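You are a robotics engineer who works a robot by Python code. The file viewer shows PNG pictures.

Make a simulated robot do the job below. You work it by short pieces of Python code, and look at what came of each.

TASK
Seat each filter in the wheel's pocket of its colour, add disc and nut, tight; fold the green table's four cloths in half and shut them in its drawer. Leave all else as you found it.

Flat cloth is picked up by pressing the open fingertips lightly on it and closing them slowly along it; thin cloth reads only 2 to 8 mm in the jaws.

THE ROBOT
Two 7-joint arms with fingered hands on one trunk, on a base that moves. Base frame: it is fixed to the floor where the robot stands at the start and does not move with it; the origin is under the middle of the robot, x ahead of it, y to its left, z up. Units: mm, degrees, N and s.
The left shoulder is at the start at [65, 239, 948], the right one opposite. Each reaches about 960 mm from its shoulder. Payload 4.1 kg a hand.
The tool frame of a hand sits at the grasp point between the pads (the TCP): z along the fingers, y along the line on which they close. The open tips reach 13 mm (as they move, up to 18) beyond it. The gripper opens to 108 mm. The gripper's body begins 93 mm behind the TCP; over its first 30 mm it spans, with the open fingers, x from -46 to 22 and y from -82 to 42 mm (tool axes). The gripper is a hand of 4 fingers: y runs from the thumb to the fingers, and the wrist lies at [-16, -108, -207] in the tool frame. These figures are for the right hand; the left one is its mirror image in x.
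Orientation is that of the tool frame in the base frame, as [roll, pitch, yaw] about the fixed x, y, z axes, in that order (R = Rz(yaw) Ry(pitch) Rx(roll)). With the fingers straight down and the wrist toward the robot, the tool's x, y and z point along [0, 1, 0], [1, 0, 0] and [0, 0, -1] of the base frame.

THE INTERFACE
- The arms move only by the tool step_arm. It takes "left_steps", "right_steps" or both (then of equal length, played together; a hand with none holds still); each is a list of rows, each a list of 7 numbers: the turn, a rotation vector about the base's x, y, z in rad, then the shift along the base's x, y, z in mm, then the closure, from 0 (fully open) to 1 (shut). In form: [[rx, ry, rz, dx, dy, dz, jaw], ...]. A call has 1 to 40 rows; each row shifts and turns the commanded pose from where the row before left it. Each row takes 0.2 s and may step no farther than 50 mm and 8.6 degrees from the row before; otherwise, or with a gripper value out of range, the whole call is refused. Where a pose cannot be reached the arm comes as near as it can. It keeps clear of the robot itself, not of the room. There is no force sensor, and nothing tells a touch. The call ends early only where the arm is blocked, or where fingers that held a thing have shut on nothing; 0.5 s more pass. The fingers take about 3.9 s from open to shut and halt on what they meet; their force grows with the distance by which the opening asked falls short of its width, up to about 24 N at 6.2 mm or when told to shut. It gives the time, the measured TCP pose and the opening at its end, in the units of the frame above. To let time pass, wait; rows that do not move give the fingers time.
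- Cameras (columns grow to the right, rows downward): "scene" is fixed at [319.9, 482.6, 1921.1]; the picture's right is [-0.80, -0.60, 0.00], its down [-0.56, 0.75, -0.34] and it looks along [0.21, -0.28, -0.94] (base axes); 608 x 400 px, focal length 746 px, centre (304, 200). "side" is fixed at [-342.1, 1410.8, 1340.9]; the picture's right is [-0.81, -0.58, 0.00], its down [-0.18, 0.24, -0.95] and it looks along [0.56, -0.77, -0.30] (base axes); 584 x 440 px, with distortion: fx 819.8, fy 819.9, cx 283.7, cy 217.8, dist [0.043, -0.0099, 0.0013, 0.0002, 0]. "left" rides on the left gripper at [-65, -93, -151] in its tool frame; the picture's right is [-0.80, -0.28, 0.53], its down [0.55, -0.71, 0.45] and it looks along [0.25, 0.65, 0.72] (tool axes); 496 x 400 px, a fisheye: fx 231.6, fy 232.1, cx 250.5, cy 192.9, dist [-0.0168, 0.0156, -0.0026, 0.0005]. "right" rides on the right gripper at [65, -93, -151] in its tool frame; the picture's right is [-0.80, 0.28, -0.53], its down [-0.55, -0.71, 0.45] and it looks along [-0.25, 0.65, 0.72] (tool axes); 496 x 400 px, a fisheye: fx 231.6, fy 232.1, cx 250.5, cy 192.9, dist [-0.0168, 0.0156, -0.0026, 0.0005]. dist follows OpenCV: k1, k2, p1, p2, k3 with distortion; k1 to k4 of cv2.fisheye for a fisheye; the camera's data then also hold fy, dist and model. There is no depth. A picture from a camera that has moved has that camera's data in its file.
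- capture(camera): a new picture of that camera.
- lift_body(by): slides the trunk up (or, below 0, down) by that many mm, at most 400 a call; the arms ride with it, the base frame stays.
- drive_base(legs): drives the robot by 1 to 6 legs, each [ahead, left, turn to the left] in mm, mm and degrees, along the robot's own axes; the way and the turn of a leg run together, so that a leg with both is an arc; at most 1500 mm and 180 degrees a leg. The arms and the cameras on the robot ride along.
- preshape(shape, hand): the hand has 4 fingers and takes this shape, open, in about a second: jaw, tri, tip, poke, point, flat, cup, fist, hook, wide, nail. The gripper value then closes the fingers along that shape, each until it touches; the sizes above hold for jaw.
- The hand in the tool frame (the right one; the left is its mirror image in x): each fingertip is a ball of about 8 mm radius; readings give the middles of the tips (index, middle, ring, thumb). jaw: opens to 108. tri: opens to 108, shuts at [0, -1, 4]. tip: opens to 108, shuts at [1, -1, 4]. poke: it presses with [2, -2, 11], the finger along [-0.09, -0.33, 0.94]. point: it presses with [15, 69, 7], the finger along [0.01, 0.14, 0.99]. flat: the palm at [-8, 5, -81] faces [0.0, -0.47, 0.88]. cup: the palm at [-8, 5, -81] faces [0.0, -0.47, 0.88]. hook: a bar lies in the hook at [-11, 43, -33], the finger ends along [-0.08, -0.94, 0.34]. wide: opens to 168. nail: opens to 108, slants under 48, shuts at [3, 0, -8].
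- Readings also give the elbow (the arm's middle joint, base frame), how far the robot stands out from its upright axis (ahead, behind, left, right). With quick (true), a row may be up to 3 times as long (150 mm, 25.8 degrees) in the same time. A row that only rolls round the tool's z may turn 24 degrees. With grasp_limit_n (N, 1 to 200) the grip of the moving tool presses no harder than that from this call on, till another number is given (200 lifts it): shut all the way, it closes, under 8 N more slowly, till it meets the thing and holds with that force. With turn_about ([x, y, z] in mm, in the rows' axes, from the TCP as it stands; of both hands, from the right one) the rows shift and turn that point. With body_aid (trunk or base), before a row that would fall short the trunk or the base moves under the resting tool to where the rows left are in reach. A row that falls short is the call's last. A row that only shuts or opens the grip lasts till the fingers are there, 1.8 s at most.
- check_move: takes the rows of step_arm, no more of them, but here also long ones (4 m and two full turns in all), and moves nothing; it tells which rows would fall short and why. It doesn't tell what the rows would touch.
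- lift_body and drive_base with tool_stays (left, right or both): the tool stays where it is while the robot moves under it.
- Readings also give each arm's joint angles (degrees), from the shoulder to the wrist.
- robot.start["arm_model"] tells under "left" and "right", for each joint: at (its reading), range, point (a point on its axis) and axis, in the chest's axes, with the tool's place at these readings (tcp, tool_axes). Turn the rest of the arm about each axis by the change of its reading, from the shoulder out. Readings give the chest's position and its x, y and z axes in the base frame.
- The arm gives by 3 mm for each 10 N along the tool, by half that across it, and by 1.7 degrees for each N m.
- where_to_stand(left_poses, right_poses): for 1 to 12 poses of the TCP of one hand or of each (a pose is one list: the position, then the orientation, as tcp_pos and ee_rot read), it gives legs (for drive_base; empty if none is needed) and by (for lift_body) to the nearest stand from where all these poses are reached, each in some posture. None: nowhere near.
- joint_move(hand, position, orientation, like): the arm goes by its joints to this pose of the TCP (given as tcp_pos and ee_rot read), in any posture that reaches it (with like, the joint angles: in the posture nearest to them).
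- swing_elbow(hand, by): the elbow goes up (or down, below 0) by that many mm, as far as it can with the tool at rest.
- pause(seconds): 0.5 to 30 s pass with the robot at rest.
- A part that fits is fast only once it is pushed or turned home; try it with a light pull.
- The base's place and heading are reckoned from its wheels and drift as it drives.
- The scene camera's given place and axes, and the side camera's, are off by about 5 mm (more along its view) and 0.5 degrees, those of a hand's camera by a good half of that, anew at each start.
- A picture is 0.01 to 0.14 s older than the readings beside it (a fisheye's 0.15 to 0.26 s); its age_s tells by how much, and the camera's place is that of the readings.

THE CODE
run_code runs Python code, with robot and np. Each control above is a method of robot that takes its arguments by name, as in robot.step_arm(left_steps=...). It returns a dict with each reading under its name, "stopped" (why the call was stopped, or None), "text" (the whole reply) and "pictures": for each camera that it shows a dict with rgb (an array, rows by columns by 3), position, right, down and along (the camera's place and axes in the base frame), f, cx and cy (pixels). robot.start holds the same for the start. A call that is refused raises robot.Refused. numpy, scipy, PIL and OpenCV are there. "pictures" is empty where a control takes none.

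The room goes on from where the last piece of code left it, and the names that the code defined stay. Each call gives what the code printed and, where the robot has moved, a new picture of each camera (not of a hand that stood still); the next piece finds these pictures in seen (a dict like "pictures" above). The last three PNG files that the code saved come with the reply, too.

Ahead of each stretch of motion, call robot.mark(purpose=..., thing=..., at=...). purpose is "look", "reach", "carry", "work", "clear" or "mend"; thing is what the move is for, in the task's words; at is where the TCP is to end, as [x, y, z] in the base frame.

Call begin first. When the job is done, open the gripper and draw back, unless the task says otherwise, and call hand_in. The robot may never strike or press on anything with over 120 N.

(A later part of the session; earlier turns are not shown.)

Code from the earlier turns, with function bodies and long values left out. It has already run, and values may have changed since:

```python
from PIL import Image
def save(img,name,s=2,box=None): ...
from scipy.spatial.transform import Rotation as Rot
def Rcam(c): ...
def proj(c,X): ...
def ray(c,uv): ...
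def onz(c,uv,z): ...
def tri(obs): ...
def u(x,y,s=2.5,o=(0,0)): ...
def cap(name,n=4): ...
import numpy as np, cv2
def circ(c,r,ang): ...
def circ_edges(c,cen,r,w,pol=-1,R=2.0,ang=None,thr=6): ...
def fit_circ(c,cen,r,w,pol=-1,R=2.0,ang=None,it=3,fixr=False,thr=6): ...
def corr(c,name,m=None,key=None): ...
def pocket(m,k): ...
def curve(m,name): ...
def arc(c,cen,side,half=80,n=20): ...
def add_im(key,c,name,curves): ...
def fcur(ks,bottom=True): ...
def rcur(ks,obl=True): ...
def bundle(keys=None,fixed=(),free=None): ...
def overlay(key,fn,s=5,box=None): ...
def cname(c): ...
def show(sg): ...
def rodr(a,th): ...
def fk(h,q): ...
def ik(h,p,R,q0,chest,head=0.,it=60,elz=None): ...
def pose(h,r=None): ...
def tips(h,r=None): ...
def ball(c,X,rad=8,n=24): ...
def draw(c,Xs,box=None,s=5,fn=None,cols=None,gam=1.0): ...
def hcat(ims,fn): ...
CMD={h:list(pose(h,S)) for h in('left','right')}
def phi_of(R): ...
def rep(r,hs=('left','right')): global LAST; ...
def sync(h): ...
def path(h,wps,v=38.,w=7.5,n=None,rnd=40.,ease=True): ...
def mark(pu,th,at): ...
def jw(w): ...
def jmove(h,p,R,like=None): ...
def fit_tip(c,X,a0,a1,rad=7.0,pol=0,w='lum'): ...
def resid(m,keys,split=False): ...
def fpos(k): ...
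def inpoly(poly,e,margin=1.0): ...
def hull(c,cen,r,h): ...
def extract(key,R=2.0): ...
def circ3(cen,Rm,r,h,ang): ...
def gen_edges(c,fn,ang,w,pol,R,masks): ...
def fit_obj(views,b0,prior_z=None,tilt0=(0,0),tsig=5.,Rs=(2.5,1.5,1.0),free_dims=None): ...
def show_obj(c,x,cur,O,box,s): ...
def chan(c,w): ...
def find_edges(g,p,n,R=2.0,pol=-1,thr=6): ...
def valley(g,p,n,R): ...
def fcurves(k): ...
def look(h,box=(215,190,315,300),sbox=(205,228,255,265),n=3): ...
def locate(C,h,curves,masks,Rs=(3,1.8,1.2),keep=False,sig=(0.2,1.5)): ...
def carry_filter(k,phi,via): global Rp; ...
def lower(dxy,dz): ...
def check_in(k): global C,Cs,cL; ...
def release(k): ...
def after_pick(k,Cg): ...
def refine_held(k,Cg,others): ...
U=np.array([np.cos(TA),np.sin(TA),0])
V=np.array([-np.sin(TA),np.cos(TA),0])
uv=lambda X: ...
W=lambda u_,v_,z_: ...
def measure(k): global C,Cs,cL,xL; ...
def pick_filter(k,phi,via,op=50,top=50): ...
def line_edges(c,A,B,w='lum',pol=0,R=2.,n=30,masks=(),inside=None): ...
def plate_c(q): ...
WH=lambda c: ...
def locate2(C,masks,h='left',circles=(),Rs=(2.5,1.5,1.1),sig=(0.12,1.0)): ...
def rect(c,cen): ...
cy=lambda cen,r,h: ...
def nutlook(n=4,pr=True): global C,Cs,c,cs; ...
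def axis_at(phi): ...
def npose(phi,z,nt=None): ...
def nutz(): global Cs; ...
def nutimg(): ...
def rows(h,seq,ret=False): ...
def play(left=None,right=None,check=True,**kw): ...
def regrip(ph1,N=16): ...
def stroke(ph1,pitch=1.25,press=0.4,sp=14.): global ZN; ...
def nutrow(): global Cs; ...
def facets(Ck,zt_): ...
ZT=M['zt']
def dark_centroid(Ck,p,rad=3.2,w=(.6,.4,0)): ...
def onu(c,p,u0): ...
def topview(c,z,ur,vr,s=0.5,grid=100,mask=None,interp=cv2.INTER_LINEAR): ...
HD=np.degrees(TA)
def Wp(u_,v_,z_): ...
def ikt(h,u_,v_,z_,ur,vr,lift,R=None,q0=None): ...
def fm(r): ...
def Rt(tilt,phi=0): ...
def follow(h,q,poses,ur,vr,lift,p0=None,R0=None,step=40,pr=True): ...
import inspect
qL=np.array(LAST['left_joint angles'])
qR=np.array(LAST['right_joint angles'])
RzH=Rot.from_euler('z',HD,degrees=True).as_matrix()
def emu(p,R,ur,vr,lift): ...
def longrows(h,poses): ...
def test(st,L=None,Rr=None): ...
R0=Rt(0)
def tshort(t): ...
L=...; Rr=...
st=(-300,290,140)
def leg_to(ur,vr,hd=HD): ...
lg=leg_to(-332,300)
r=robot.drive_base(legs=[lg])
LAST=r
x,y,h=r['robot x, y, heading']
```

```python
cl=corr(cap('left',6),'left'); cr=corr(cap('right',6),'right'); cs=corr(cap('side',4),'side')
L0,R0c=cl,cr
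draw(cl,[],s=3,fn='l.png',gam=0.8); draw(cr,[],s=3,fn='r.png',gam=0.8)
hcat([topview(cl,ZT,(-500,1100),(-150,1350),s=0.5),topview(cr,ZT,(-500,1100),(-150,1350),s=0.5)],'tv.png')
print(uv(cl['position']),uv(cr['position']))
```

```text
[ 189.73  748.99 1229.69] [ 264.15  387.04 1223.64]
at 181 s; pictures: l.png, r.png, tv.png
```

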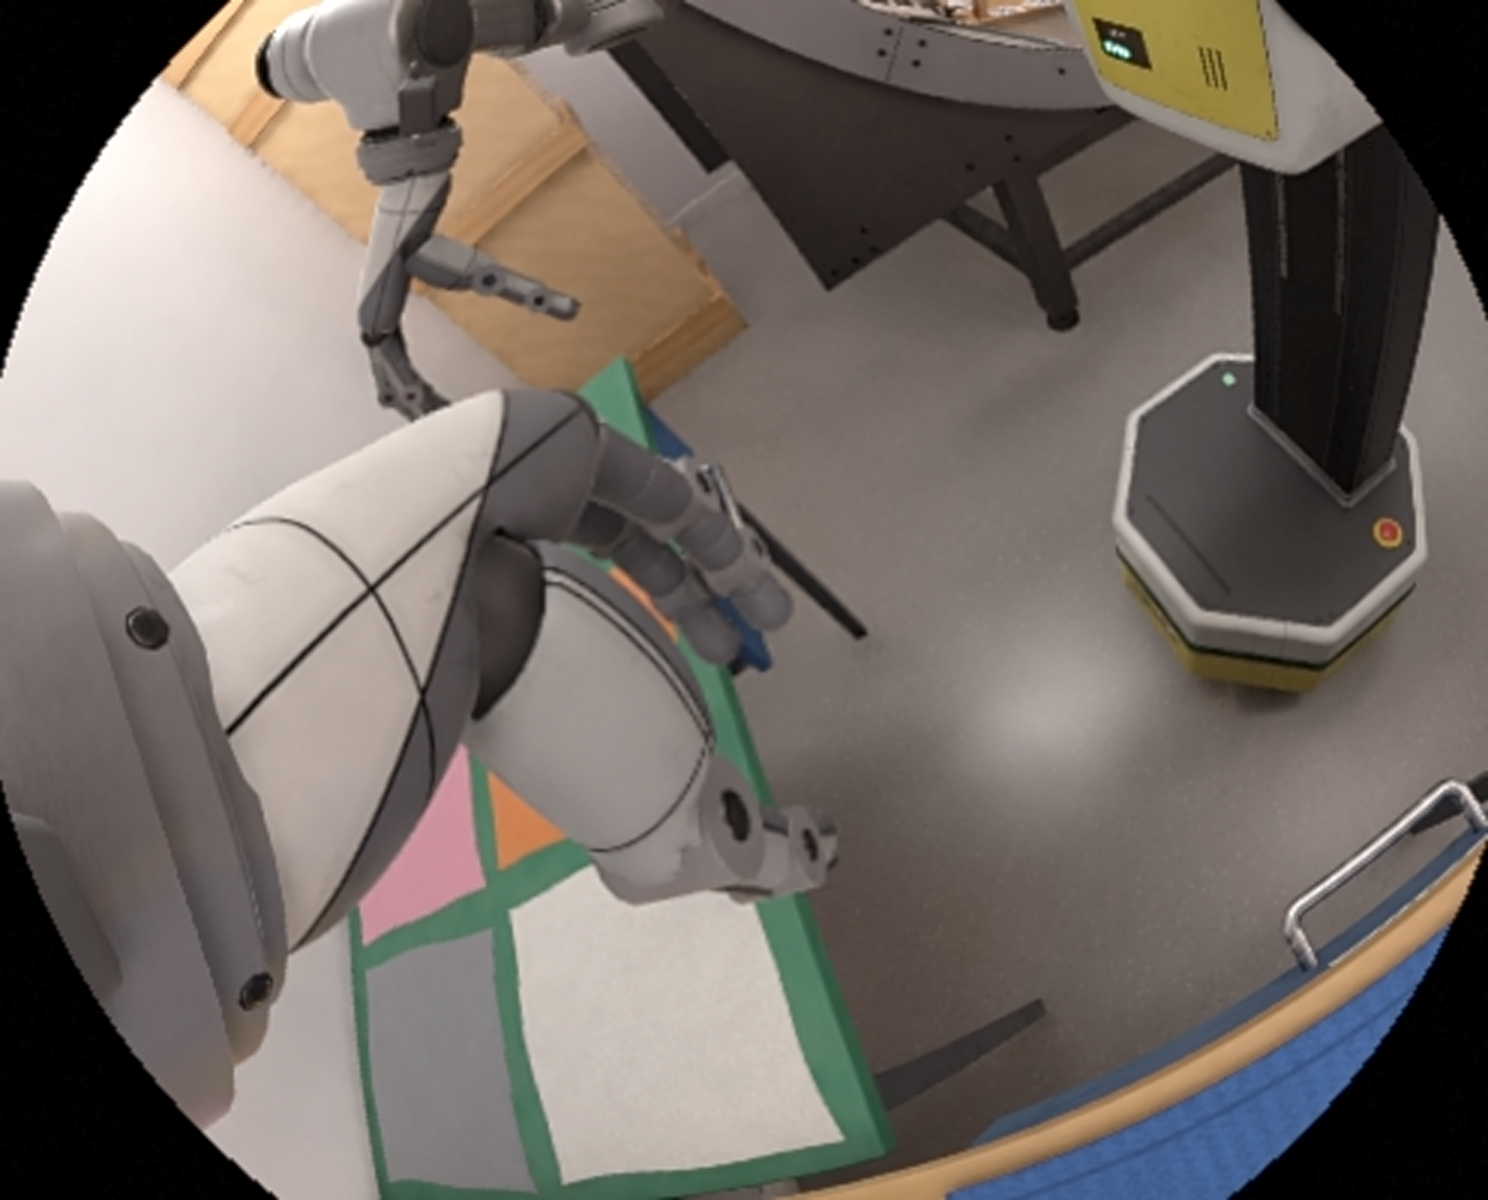

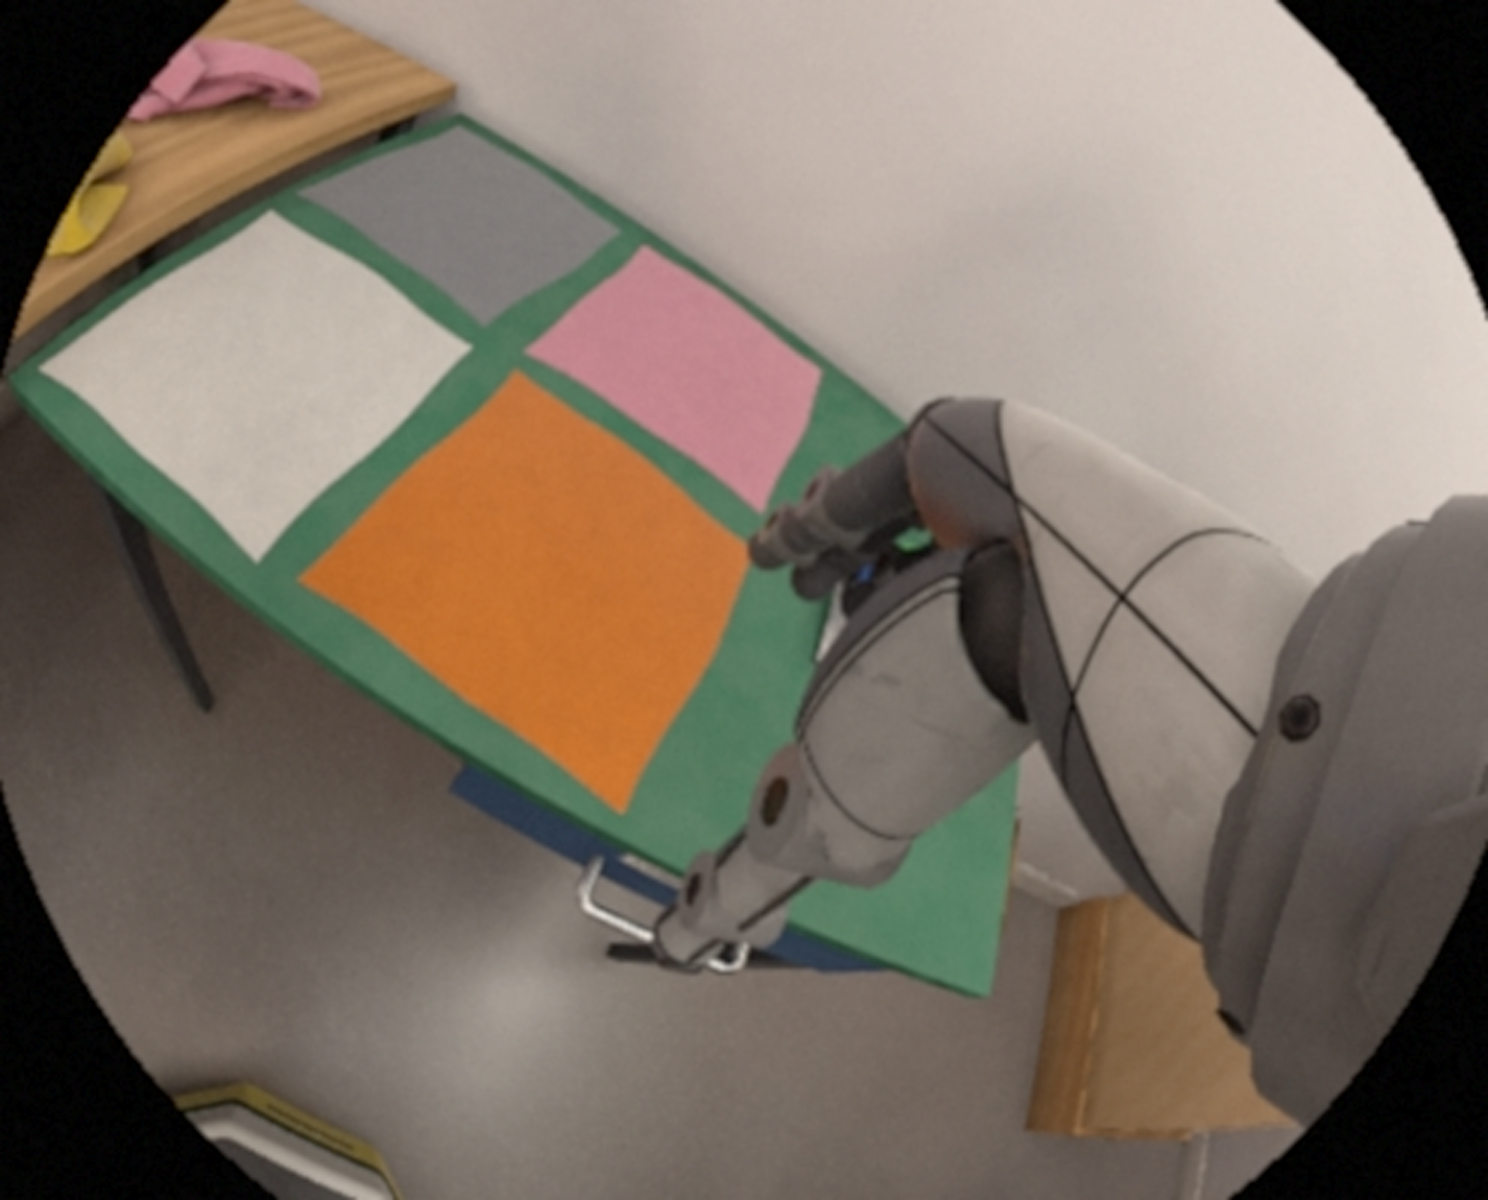

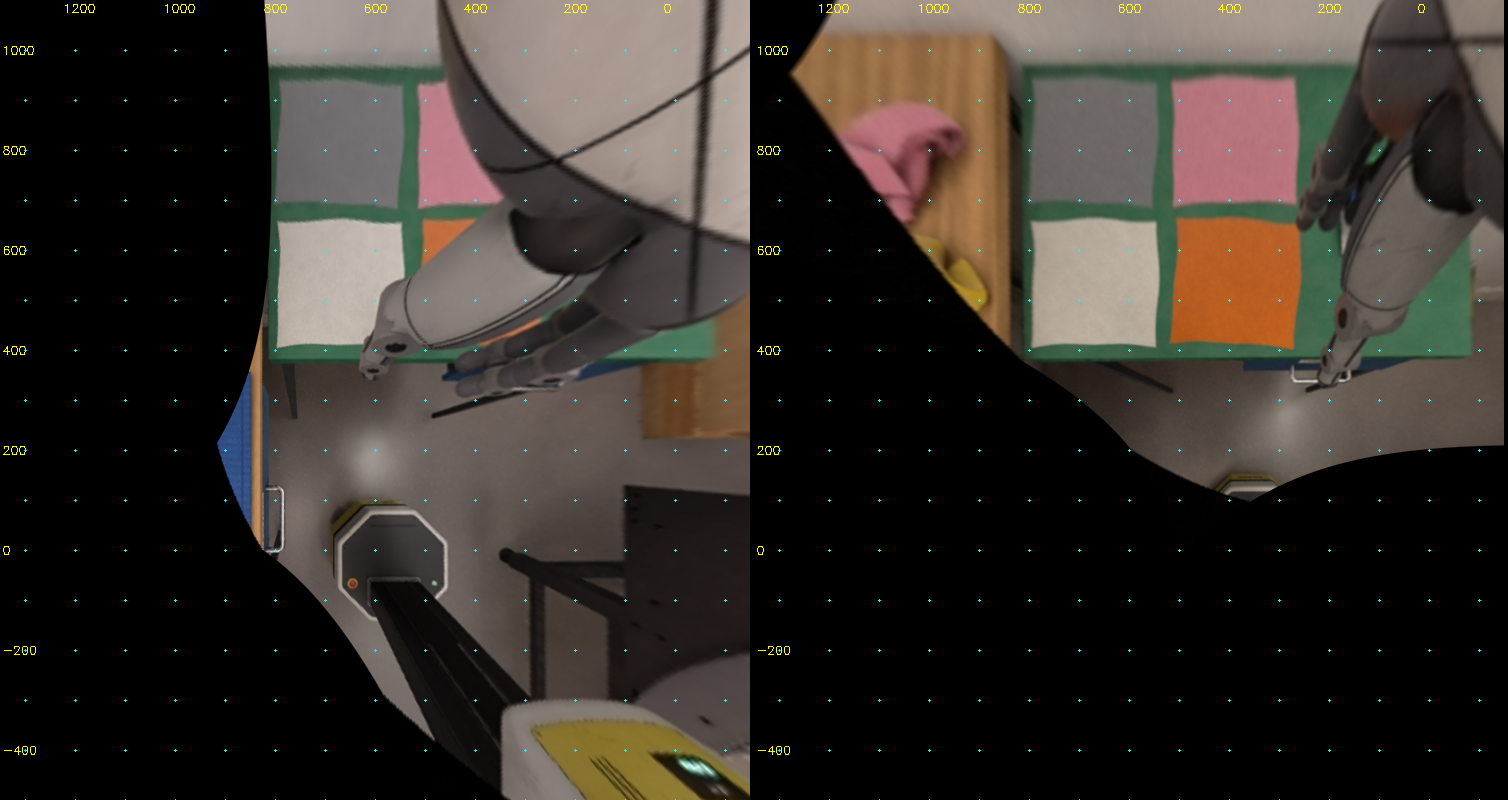

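```python
Image.fromarray(topview(cl,0,(-2000,1000),(-1000,1500),s=0.3)).save('tv.png')
qL=np.array(LAST['left_joint angles']); qR=np.array(LAST['right_joint angles'])
def test(L=None,Rr=None,du=0,dv=0):
    a={}; f=lambda S:[(p-Wp(du,dv,0),R) if p is not None else (None,None) for p,R in S]
    if L: a['left_steps']=longrows('left',f(L))
    if Rr: a['right_steps']=longrows('right',f(Rr))
    try: return ' | '.join(l[:200] for l in robot.check_move(**a)['text'].split('\n') if 'fingertips' not in l)
    except robot.Refused as e: return 'REF '+str(e)
R0=Rt(0)
for T in (45,55):
  Rh=Rt(T); zt=Rh[:,2]; B=Wp(355,171,727)+8*zt
  for trav in (250,300):
    for nm,ret in [('up',[(B-trav*U-35*zt,Rh),(Wp(355-trav-10,171,825),Rh),(Wp(260,200,850),Rt(35)),(Wp(380,400,930),R0)]),
                   ('up2',[(B-trav*U-35*zt,Rh),(Wp(355-trav+10,200,820),Rt(T+10)),(Wp(260,220,850),Rt(45)),(Wp(380,400,930),R0)])]:
        L=[(Wp(260,480,930),Rt(5,-40)),(Wp(260,260,860),Rt(25,-10)),(B-70*zt,Rh),(B,Rh),(B-150*U,Rh),(B-trav*U,Rh)]+ret
        Rr=[(Wp(450,200,1072),R0)]+[(None,None)]*(len(L)-1)
        print(T,trav,nm,test(L,Rr))
follow('left',qL,L,-334,304,140);
```

```text
45 250 up every row is in reach
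45 250 up2 every row is in reach
45 300 up left hand would fall short: row 8, 9, 10 (row 8: the arm would meet the robot's body; short by 42.0 mm and 0.0 degrees; another posture of the arm reaches the last pose; with body_aid the robot looks 
45 300 up2 every row is in reach
55 250 up every row is in reach
55 250 up2 every row is in reach
55 300 up left hand would fall short: row 8, 9, 10 (row 8: the arm would meet the robot's body; short by 4.0 mm and 0.0 degrees; another posture of the arm reaches the last pose; with body_aid the robot looks f
55 300 up2 every row is in reach
    [260. 480. 930.] q [ 80.  76. -81. 131.  62. -46.  45.] worst 13 err 0.0 elb [ -22.  845. 1167.]
    [260. 260. 860.] q [ 68.  30. -83. 122.   6. -96.  93.] worst 10 err 0.0 elb [110. 631. 982.]
    [304. 171. 763.] q [ 44.   5. -80.  78. -50. -83. 101.] worst 19 err 0.0 elb [ 11. 514. 811.]
    [362. 171. 722.] q [ 42.   1. -74.  61. -56. -71. 108.] worst 24 err 0.0 elb [  2. 490. 806.]
    [212. 171. 722.] q [ 22.   1. -72.  81. -72. -76.  94.] worst 24 err 0.0 elb [-108.  507.  736.]
    [ 62. 171. 722.] q [  2.  -1. -76.  91. -90. -77.  88.] worst 22 err 0.0 elb [-244.  507.  705.]
    [ 33. 171. 742.] q [ -4.  -1. -77.  95. -94. -75.  85.] worst 22 err 0.0 elb [-278.  502.  706.]
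    [ 65. 200. 820.] q [  1.   1. -73. 104. -97. -72.  80.] worst 22 err 0.0 elb [-249.  520.  704.]
    [260. 220. 850.] q [ 23.  -3. -53. 103. -53. -74.  59.] worst 19 err 0.0 elb [-99. 483. 743.]
    [380. 400. 930.] q [  54.   13.  -21.   98.   15. -109.   38.] worst 6 err 0.0 elb [ 81. 558. 895.]
at 181 s; pictures: scene, side, tv.png
```

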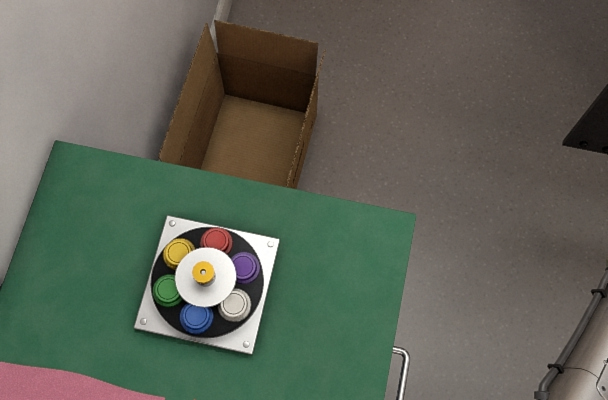

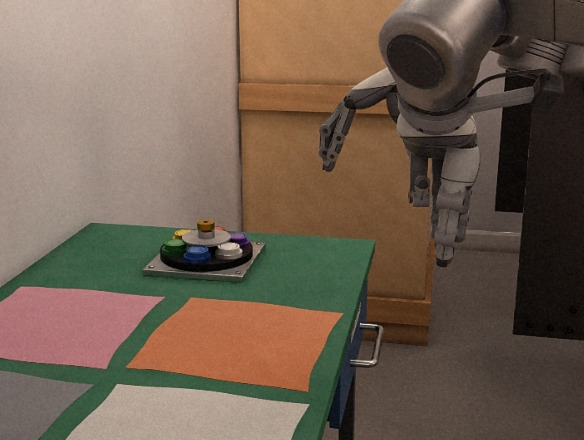

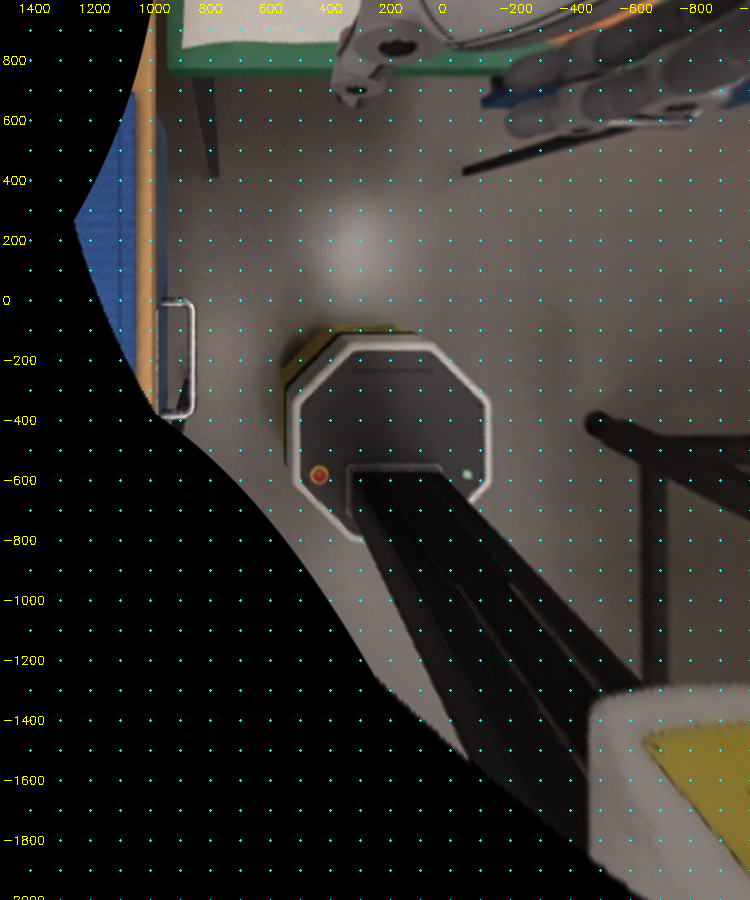

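```python
T=50; Rh=Rt(T); zt=Rh[:,2]; B=Wp(351,173,727)+8*zt
wps=[(Wp(262,500,920),Rt(5,-42),jw(45)),(Wp(262,290,845),Rt(25,-12),jw(36)),(B-70*zt,Rh,jw(32))]
seq=path('left',wps,v=42,w=7.5,rnd=60); print(len(seq))
print(robot.check_move(left_steps=rows('left',seq))['text'])
follow('left',qL,[(p,R) for p,R,j in seq[1::2]],-334,304,140);
```

```text
17
every row is in reach
left fingertips at the last pose, as now bent (base frame): [[231.0, 282.0, 791.0], [224.0, 301.0, 792.0], [147.0, 285.0, 800.0], [185.0, 276.0, 739.0]]
    [ 253.  622. 1043.] q [ 93.  85. -75. 101. 134. -69. -45.] worst 24 err 0.0 elb [ -72.  859. 1227.]
    [257. 573. 994.] q [ 85.  86. -73. 116. 115. -52. -19.] worst 28 err 0.0 elb [ -73.  866. 1204.]
    [260. 524. 945.] q [ 80.  82. -77. 127.  82. -43.  19.] worst 17 err 0.0 elb [ -53.  862. 1179.]
    [262. 460. 906.] q [ 71.  72. -76. 132.  46. -51.  55.] worst 12 err 0.0 elb [  -9.  841. 1120.]
    [262. 383. 878.] q [ 64.  56. -75. 133.  22. -71.  75.] worst 11 err 0.0 elb [  47.  781. 1039.]
    [264. 307. 849.] q [ 60.  37. -79. 126.   4. -88.  84.] worst 13 err 0.0 elb [ 81. 689. 959.]
    [280. 240. 812.] q [ 52.  21. -79. 109. -19. -91.  86.] worst 24 err 0.0 elb [ 60. 604. 873.]
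    [300. 184. 774.] q [ 43.   8. -76.  87. -43. -83.  92.] worst 28 err 0.0 elb [ 11. 530. 810.]
at 181 s; pictures: scene, side
```

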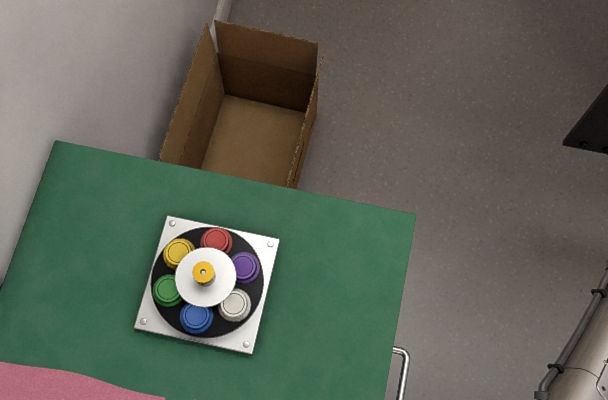

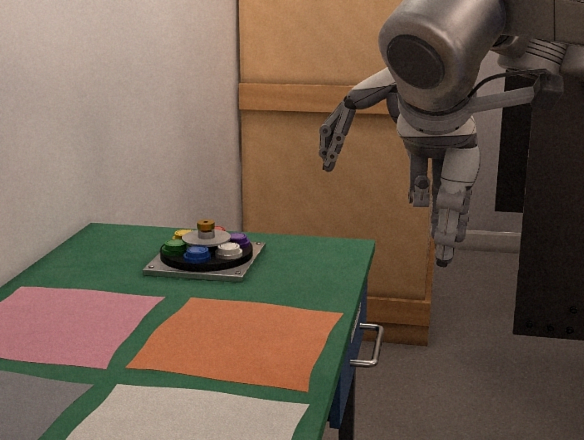

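```python
mark('reach','drawer handle',B)
play(left=seq,check=False)
print(uv(np.array(LAST['left_elbow'])))
cl=corr(cap('left',5),'left'); cs=corr(cap('side',5),'side')
bar=np.array([Wp(355,v_,727) for v_ in np.linspace(102,241,30)])
edge=np.array([Wp(388,v_,ZT) for v_ in np.linspace(-95,800,120)])
draw(cl,[bar,edge],s=3,fn='l.png',gam=0.8)
draw(cs,[bar,edge,tips('left')],box=(300,200,584,440),s=4,fn='s.png',gam=0.7,cols=[(0,255,255),(255,255,0),(255,0,0)])
```

```text
left t 184.4 p [205.6 279.5 768.1] err [-1.8 -1.6  1.2] rerr [ 0.18  0.09 -0.11] phi 23.6 w 28.6 el [-106.0, 498.0, 948.0] q [70.5, 8.6, -107.8, 88.4, -14.1, -100.4, 122.3]
[104.87 498.24 948.  ]
at 184 s; pictures: scene, left, side, l.png, s.png
```

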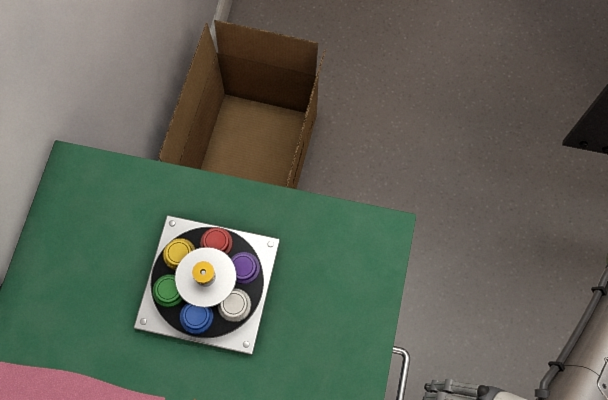

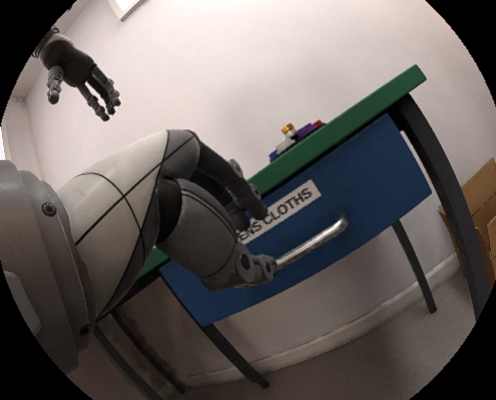

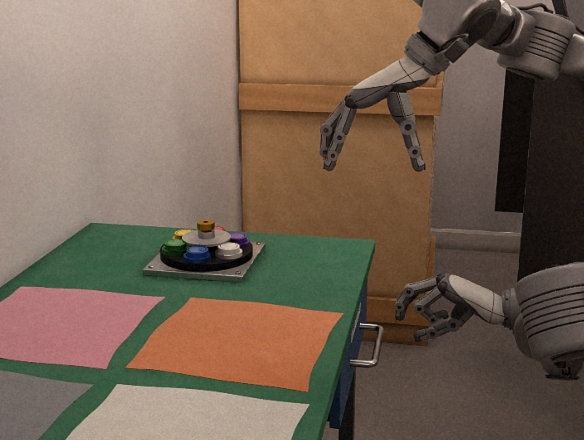

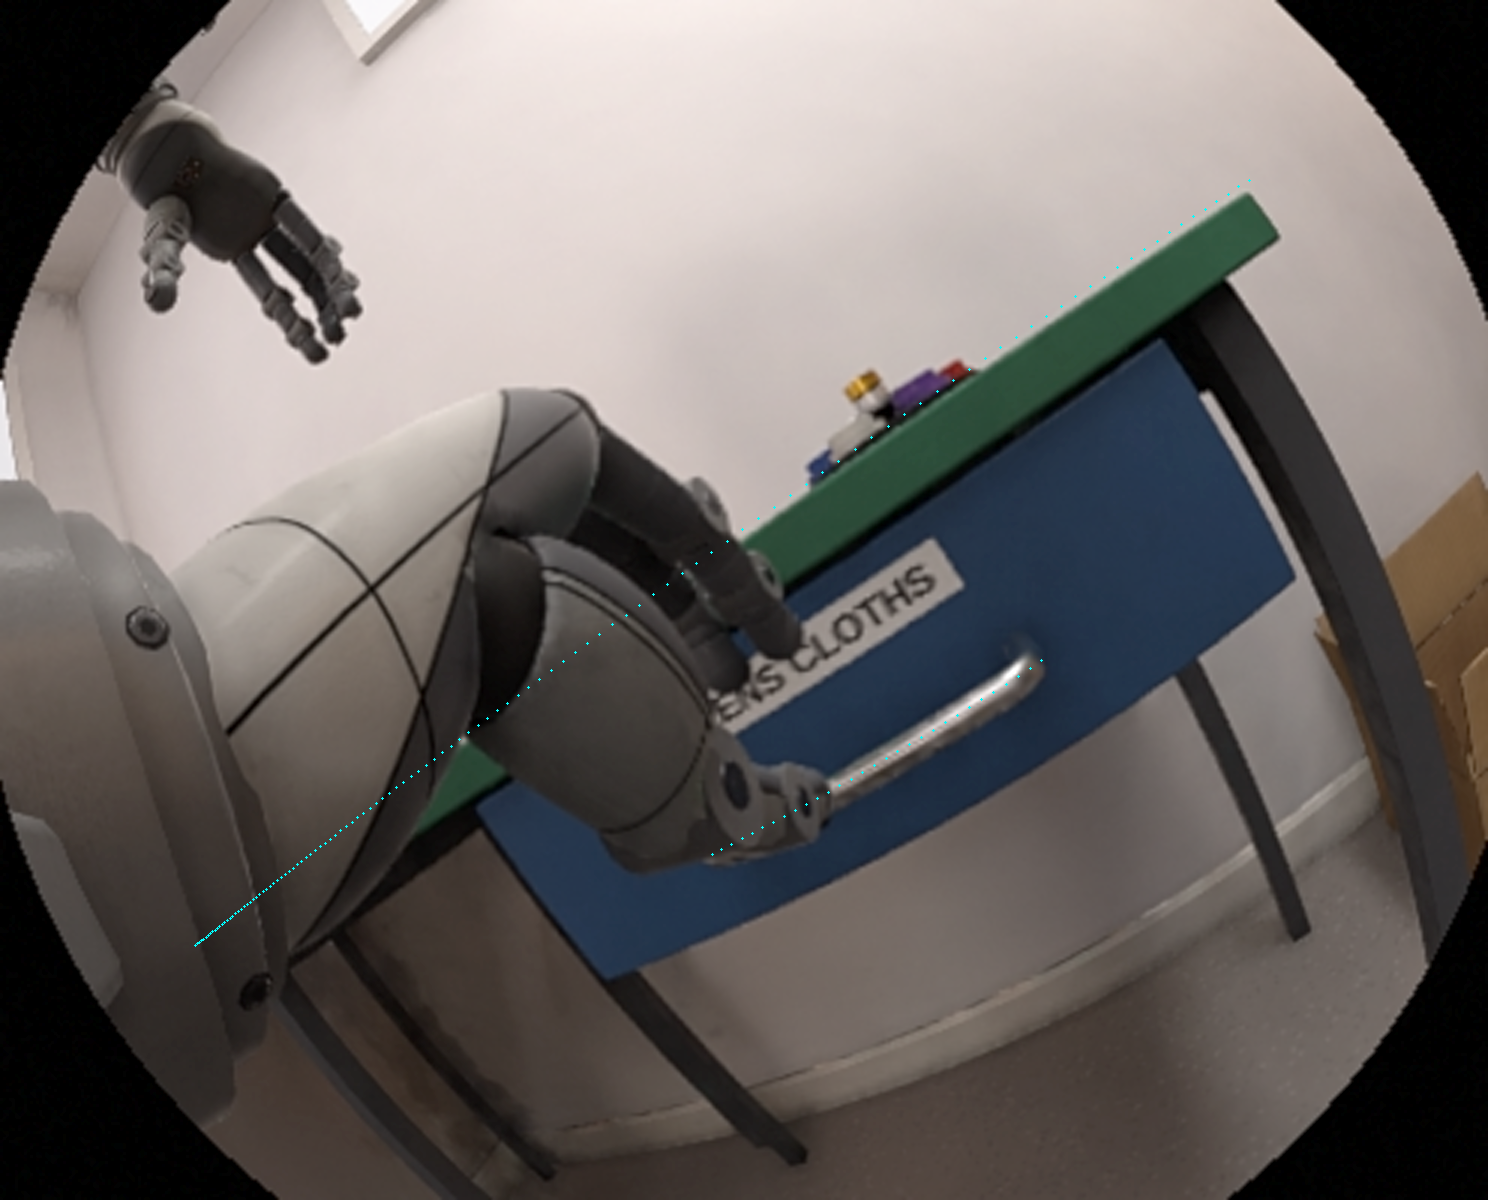

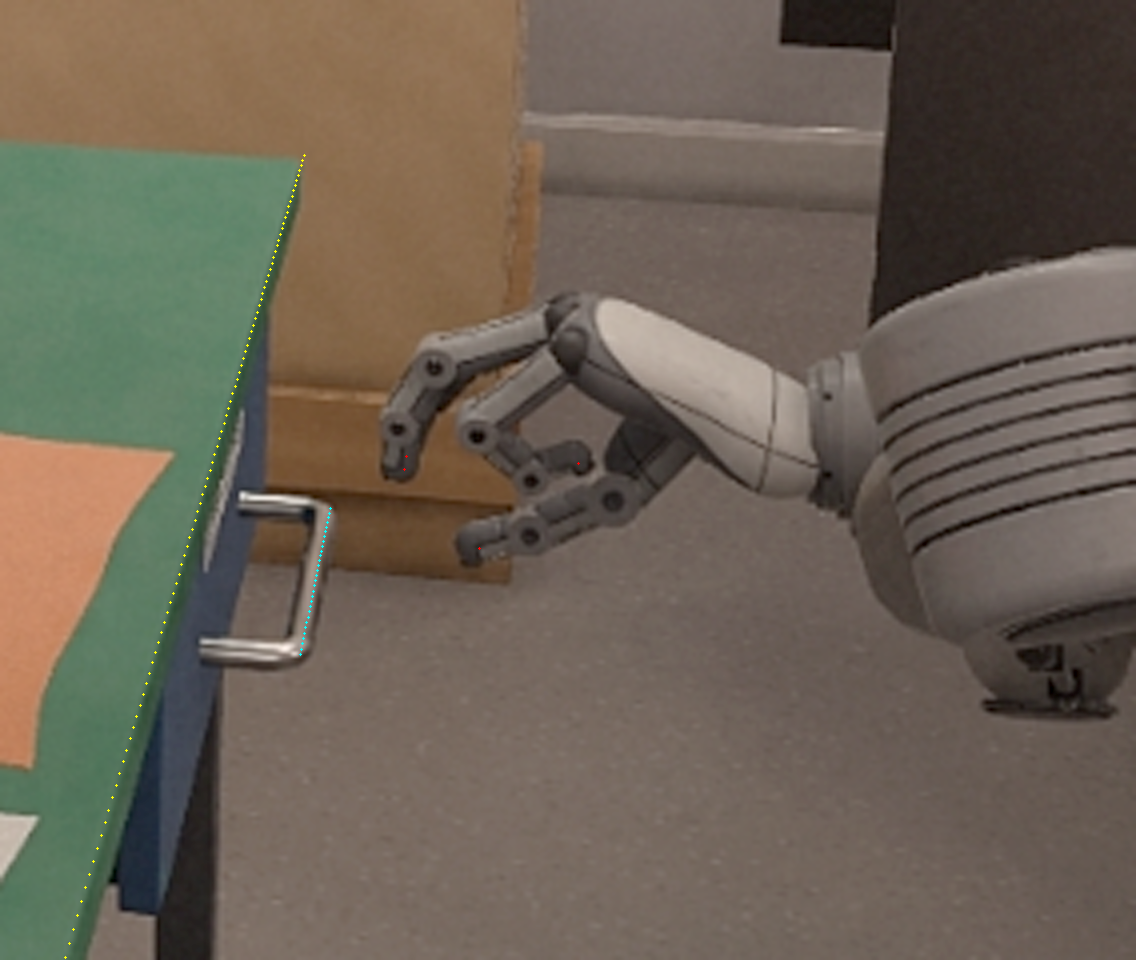

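```python
B=Wp(354,173,725.5)+8*zt
seq=path('left',[(B,Rh,None)],v=22); print(len(seq))
seq+= [(B,Rh,1.0)]
play(left=seq)
print(uv(np.array(LAST['left_elbow'])),uv(pose('left')[0]))
cl=corr(cap('left',3),'left'); cs=corr(cap('side',3),'side')
draw(cl,[],box=(150,120,400,330),s=4,fn='l.png',gam=0.8)
draw(cs,[tips('left')],box=(320,260,500,400),s=6,fn='s.png',gam=0.7,cols=[(255,0,0)])
```

```text
5
left t 187.4 p [258.2 304.5 717.8] err [-0.9  0.4 -2.6] rerr [0.19 0.31 0.09] phi 23.6 w 2.6 el [-109.0, 482.0, 931.0] q [68.6, 5.8, -110.6, 72.3, -13.9, -88.6, 127.8]
[ 95.65 484.83 931.  ] [359.43 173.77 717.8 ]
at 187 s; pictures: scene, left, side, l.png, s.png
```

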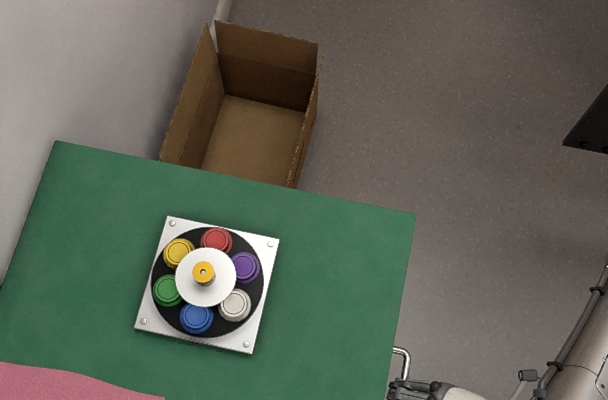

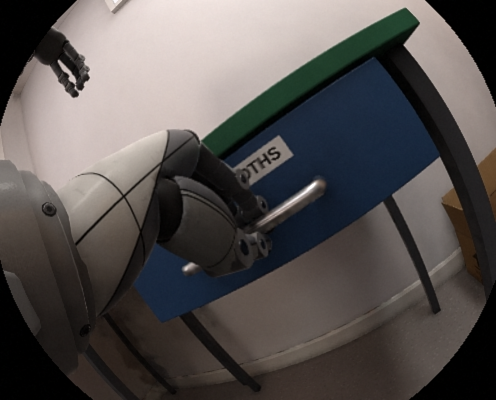

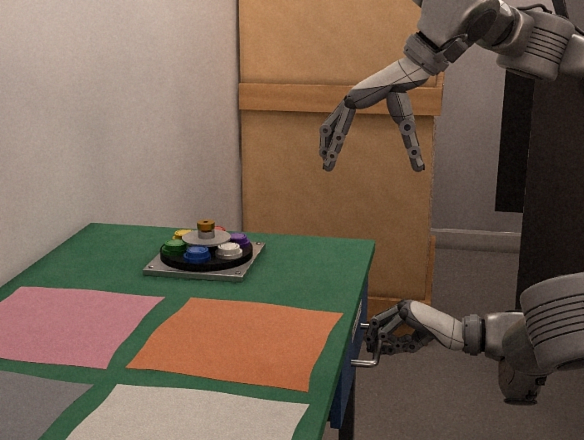

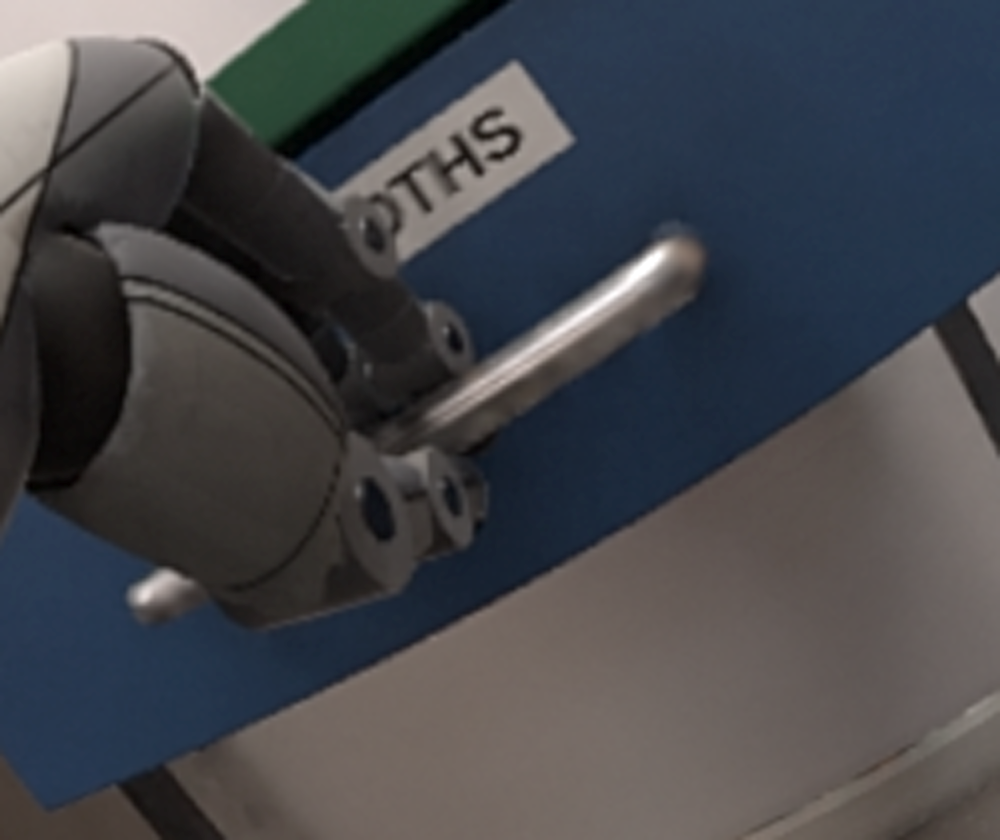

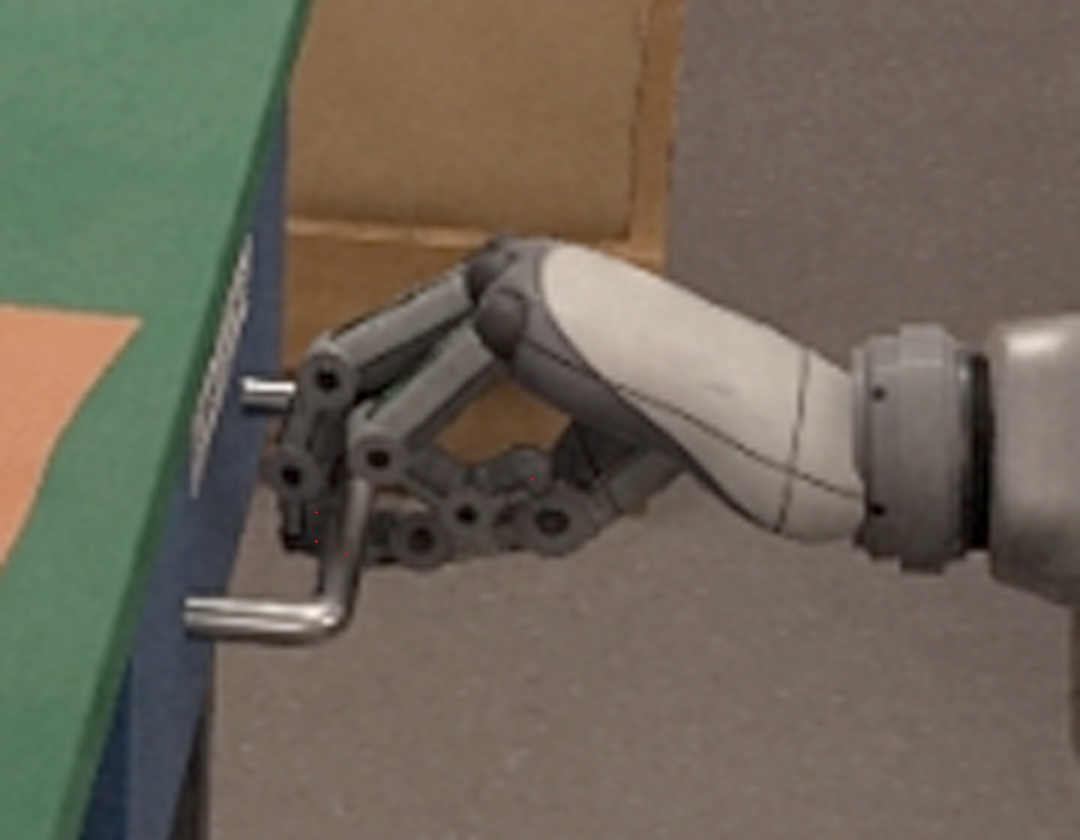

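```python
B2=B+np.array([0,0,-1.])
mark('work','drawer',B2-240*U)
ds=np.cumsum([6,16,28,34,34,32,28,24,18,12,8]); print(ds)
seq=[(B2-d*U,Rh,1.0) for d in ds]
play(left=seq)
print(uv(np.array(LAST['left_elbow'])),uv(pose('left')[0]))
cr=corr(cap('right',4),'right'); cs=corr(cap('side',3),'side')
draw(cr,[],box=(0,150,400,400),s=3,fn='r.png',gam=0.8)
draw(cs,[tips('left')],box=(300,230,584,440),s=4,fn='s.png',gam=0.7,cols=[(255,0,0)])
```

```text
[  6  22  50  84 118 150 178 202 220 232 240]
left t 190.1 p [ 38.8 204.9 717.6] err [-0.9 -1.9 -1.8] rerr [ 0.32  0.26 -0.01] phi 23.4 w 2.6 el [-217.0, 457.0, 793.0] q [41.9, 2.8, -102.8, 94.5, -45.2, -111.3, 102.4]
[-13.22 505.73 793.  ] [118.49 171.61 717.6 ]
at 190 s; pictures: scene, left, side, r.png, s.png
```

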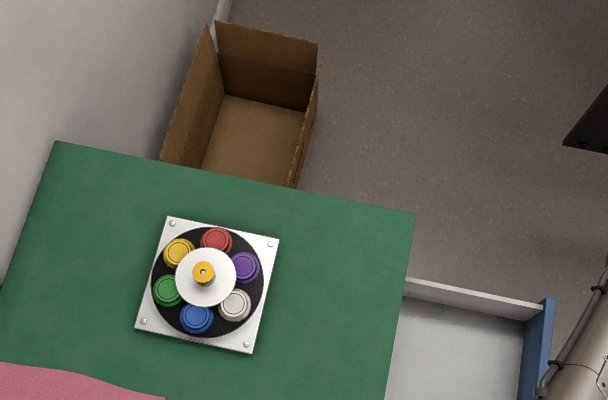

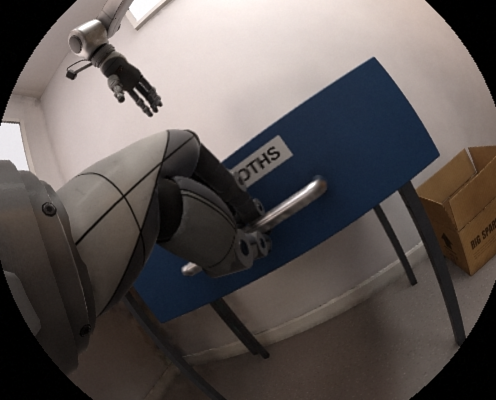

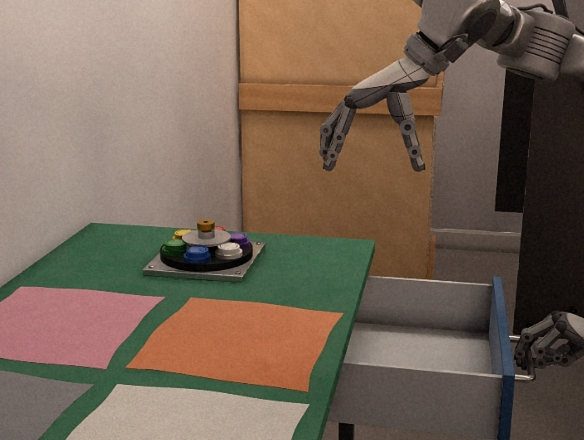

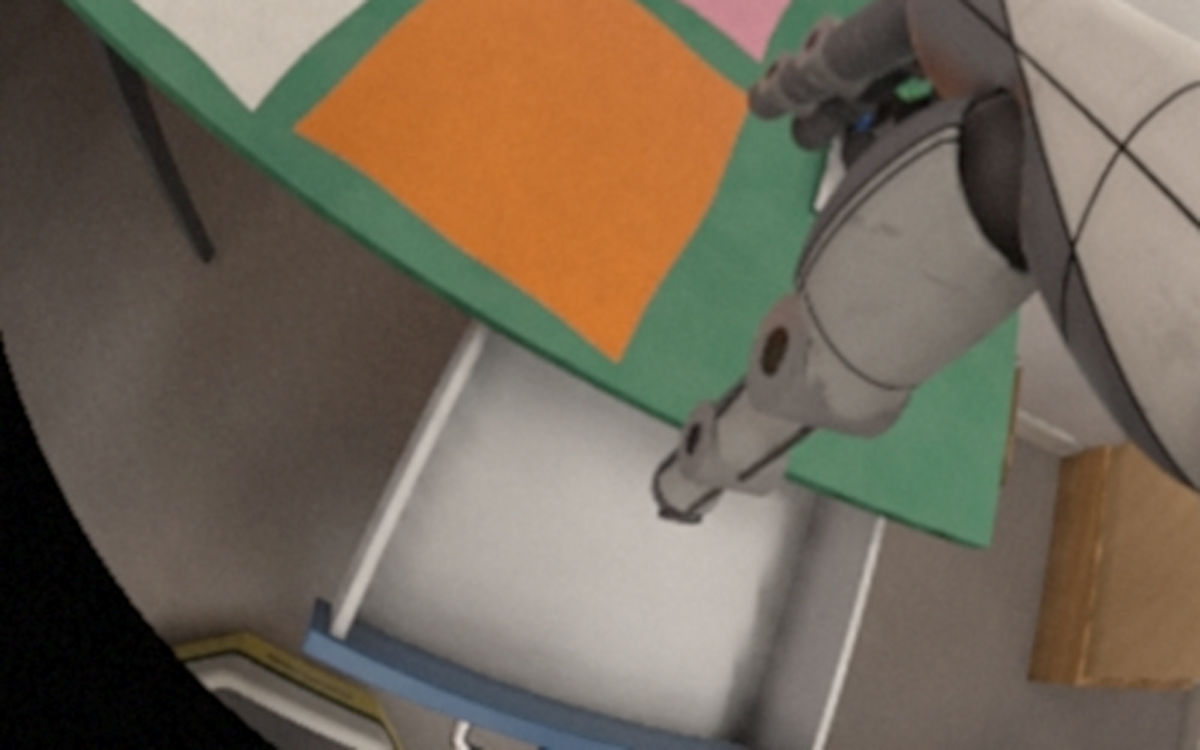

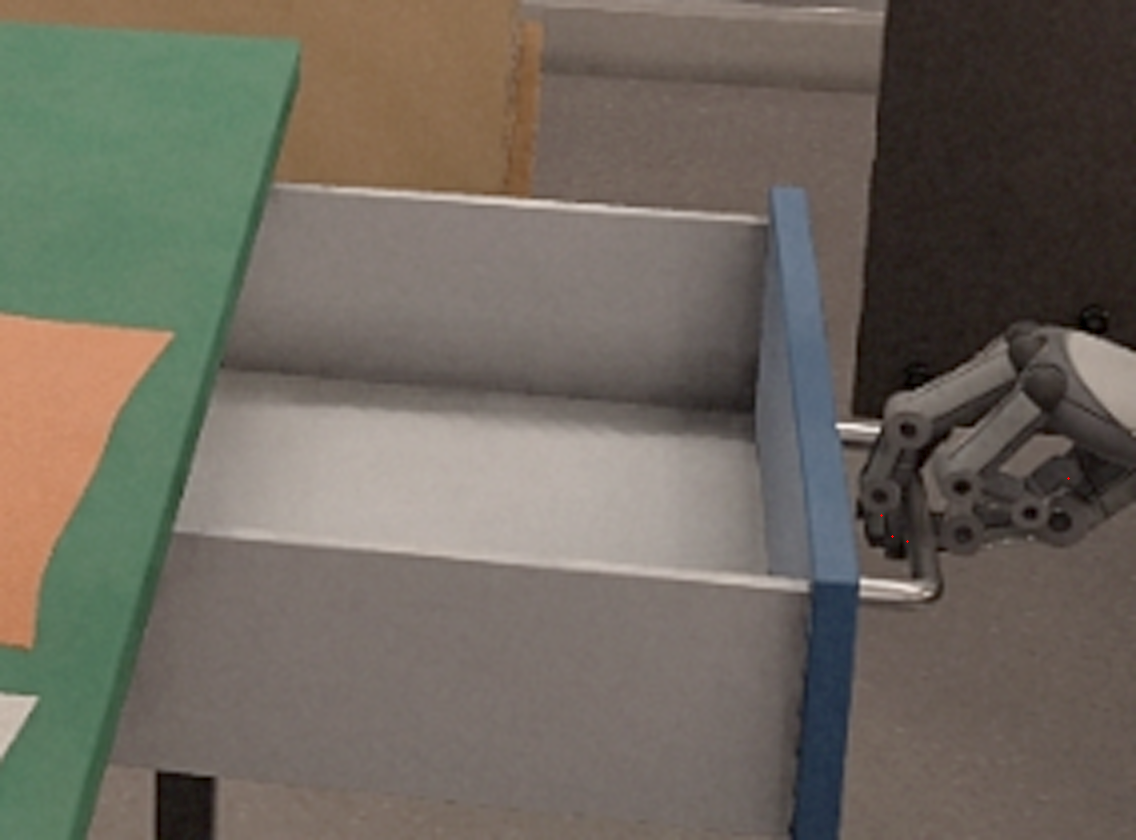

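```python
cc=corr(cap('scene',5),'scene'); cs=corr(cap('side',5),'side')
draw(cc,[],box=(380,250,608,400),s=5,fn='c.png',gam=0.8)
o=(300,230)
def sp(x,y): return ((x+0.5)/4-0.5+o[0],(y+0.5)/4-0.5+o[1])
def on_plane(c,px,n,d):
    r_=ray(c,px) ; r_=np.array(r_).reshape(-1)[-3:]; t=(d-c['position']@n)/(r_@n); return uv(c['position']+t*r_)
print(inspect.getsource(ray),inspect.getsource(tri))
for nm,px,uu in [('front top far outer',sp(803,188),152.5),('front top near outer',sp(858,584),152.5),('front top far inner',sp(772,188),170.5),('front top near inner',sp(812,584),170.5),('far wall top',sp(768,222),170.5),('far wall floor',sp(755,412),170.5),('near wall top',sp(808,590),170.5)]:
    print(nm,[on_plane(cs,px,V,vv).round(1) for vv in ((-20,0) if 'far' in nm else (342,360))])
for tr in (280,295):
    Bq=B2-tr*U
    L=[(Bq,Rh),(Bq-35*zt,Rh),(Wp(355-tr+10,200,820),Rt(60)),(Wp(260,230,850),Rt(45)),(Wp(380,400,930),R0)]
    Rr=[(None,None)]*4+[(Wp(380,200,950),R0)]
    print(tr,test(L,Rr))
```

```text
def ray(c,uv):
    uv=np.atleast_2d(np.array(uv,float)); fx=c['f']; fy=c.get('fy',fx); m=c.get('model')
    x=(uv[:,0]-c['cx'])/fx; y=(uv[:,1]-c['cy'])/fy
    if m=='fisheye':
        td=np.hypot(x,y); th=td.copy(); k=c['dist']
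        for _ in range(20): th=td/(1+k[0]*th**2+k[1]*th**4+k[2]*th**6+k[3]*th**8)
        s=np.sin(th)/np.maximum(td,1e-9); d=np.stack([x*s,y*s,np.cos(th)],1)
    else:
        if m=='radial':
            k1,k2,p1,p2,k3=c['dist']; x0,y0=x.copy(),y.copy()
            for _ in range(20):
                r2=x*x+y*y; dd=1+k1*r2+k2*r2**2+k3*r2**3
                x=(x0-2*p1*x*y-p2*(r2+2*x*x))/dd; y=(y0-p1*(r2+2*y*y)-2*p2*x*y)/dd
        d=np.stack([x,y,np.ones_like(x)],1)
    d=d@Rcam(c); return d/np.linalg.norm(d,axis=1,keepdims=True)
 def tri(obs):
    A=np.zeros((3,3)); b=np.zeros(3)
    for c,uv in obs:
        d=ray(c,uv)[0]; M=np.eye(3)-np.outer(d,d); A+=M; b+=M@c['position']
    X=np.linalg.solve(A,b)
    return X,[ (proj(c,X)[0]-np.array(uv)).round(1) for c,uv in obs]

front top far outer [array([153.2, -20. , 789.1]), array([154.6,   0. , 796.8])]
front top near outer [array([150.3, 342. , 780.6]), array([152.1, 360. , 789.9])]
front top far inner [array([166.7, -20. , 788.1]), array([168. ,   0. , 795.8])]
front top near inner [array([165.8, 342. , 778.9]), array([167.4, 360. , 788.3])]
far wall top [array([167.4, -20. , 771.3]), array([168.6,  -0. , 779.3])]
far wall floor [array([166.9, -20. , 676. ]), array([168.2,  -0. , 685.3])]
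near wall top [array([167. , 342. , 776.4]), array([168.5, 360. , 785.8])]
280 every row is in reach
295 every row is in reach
at 190 s; pictures: scene, side, c.png
```

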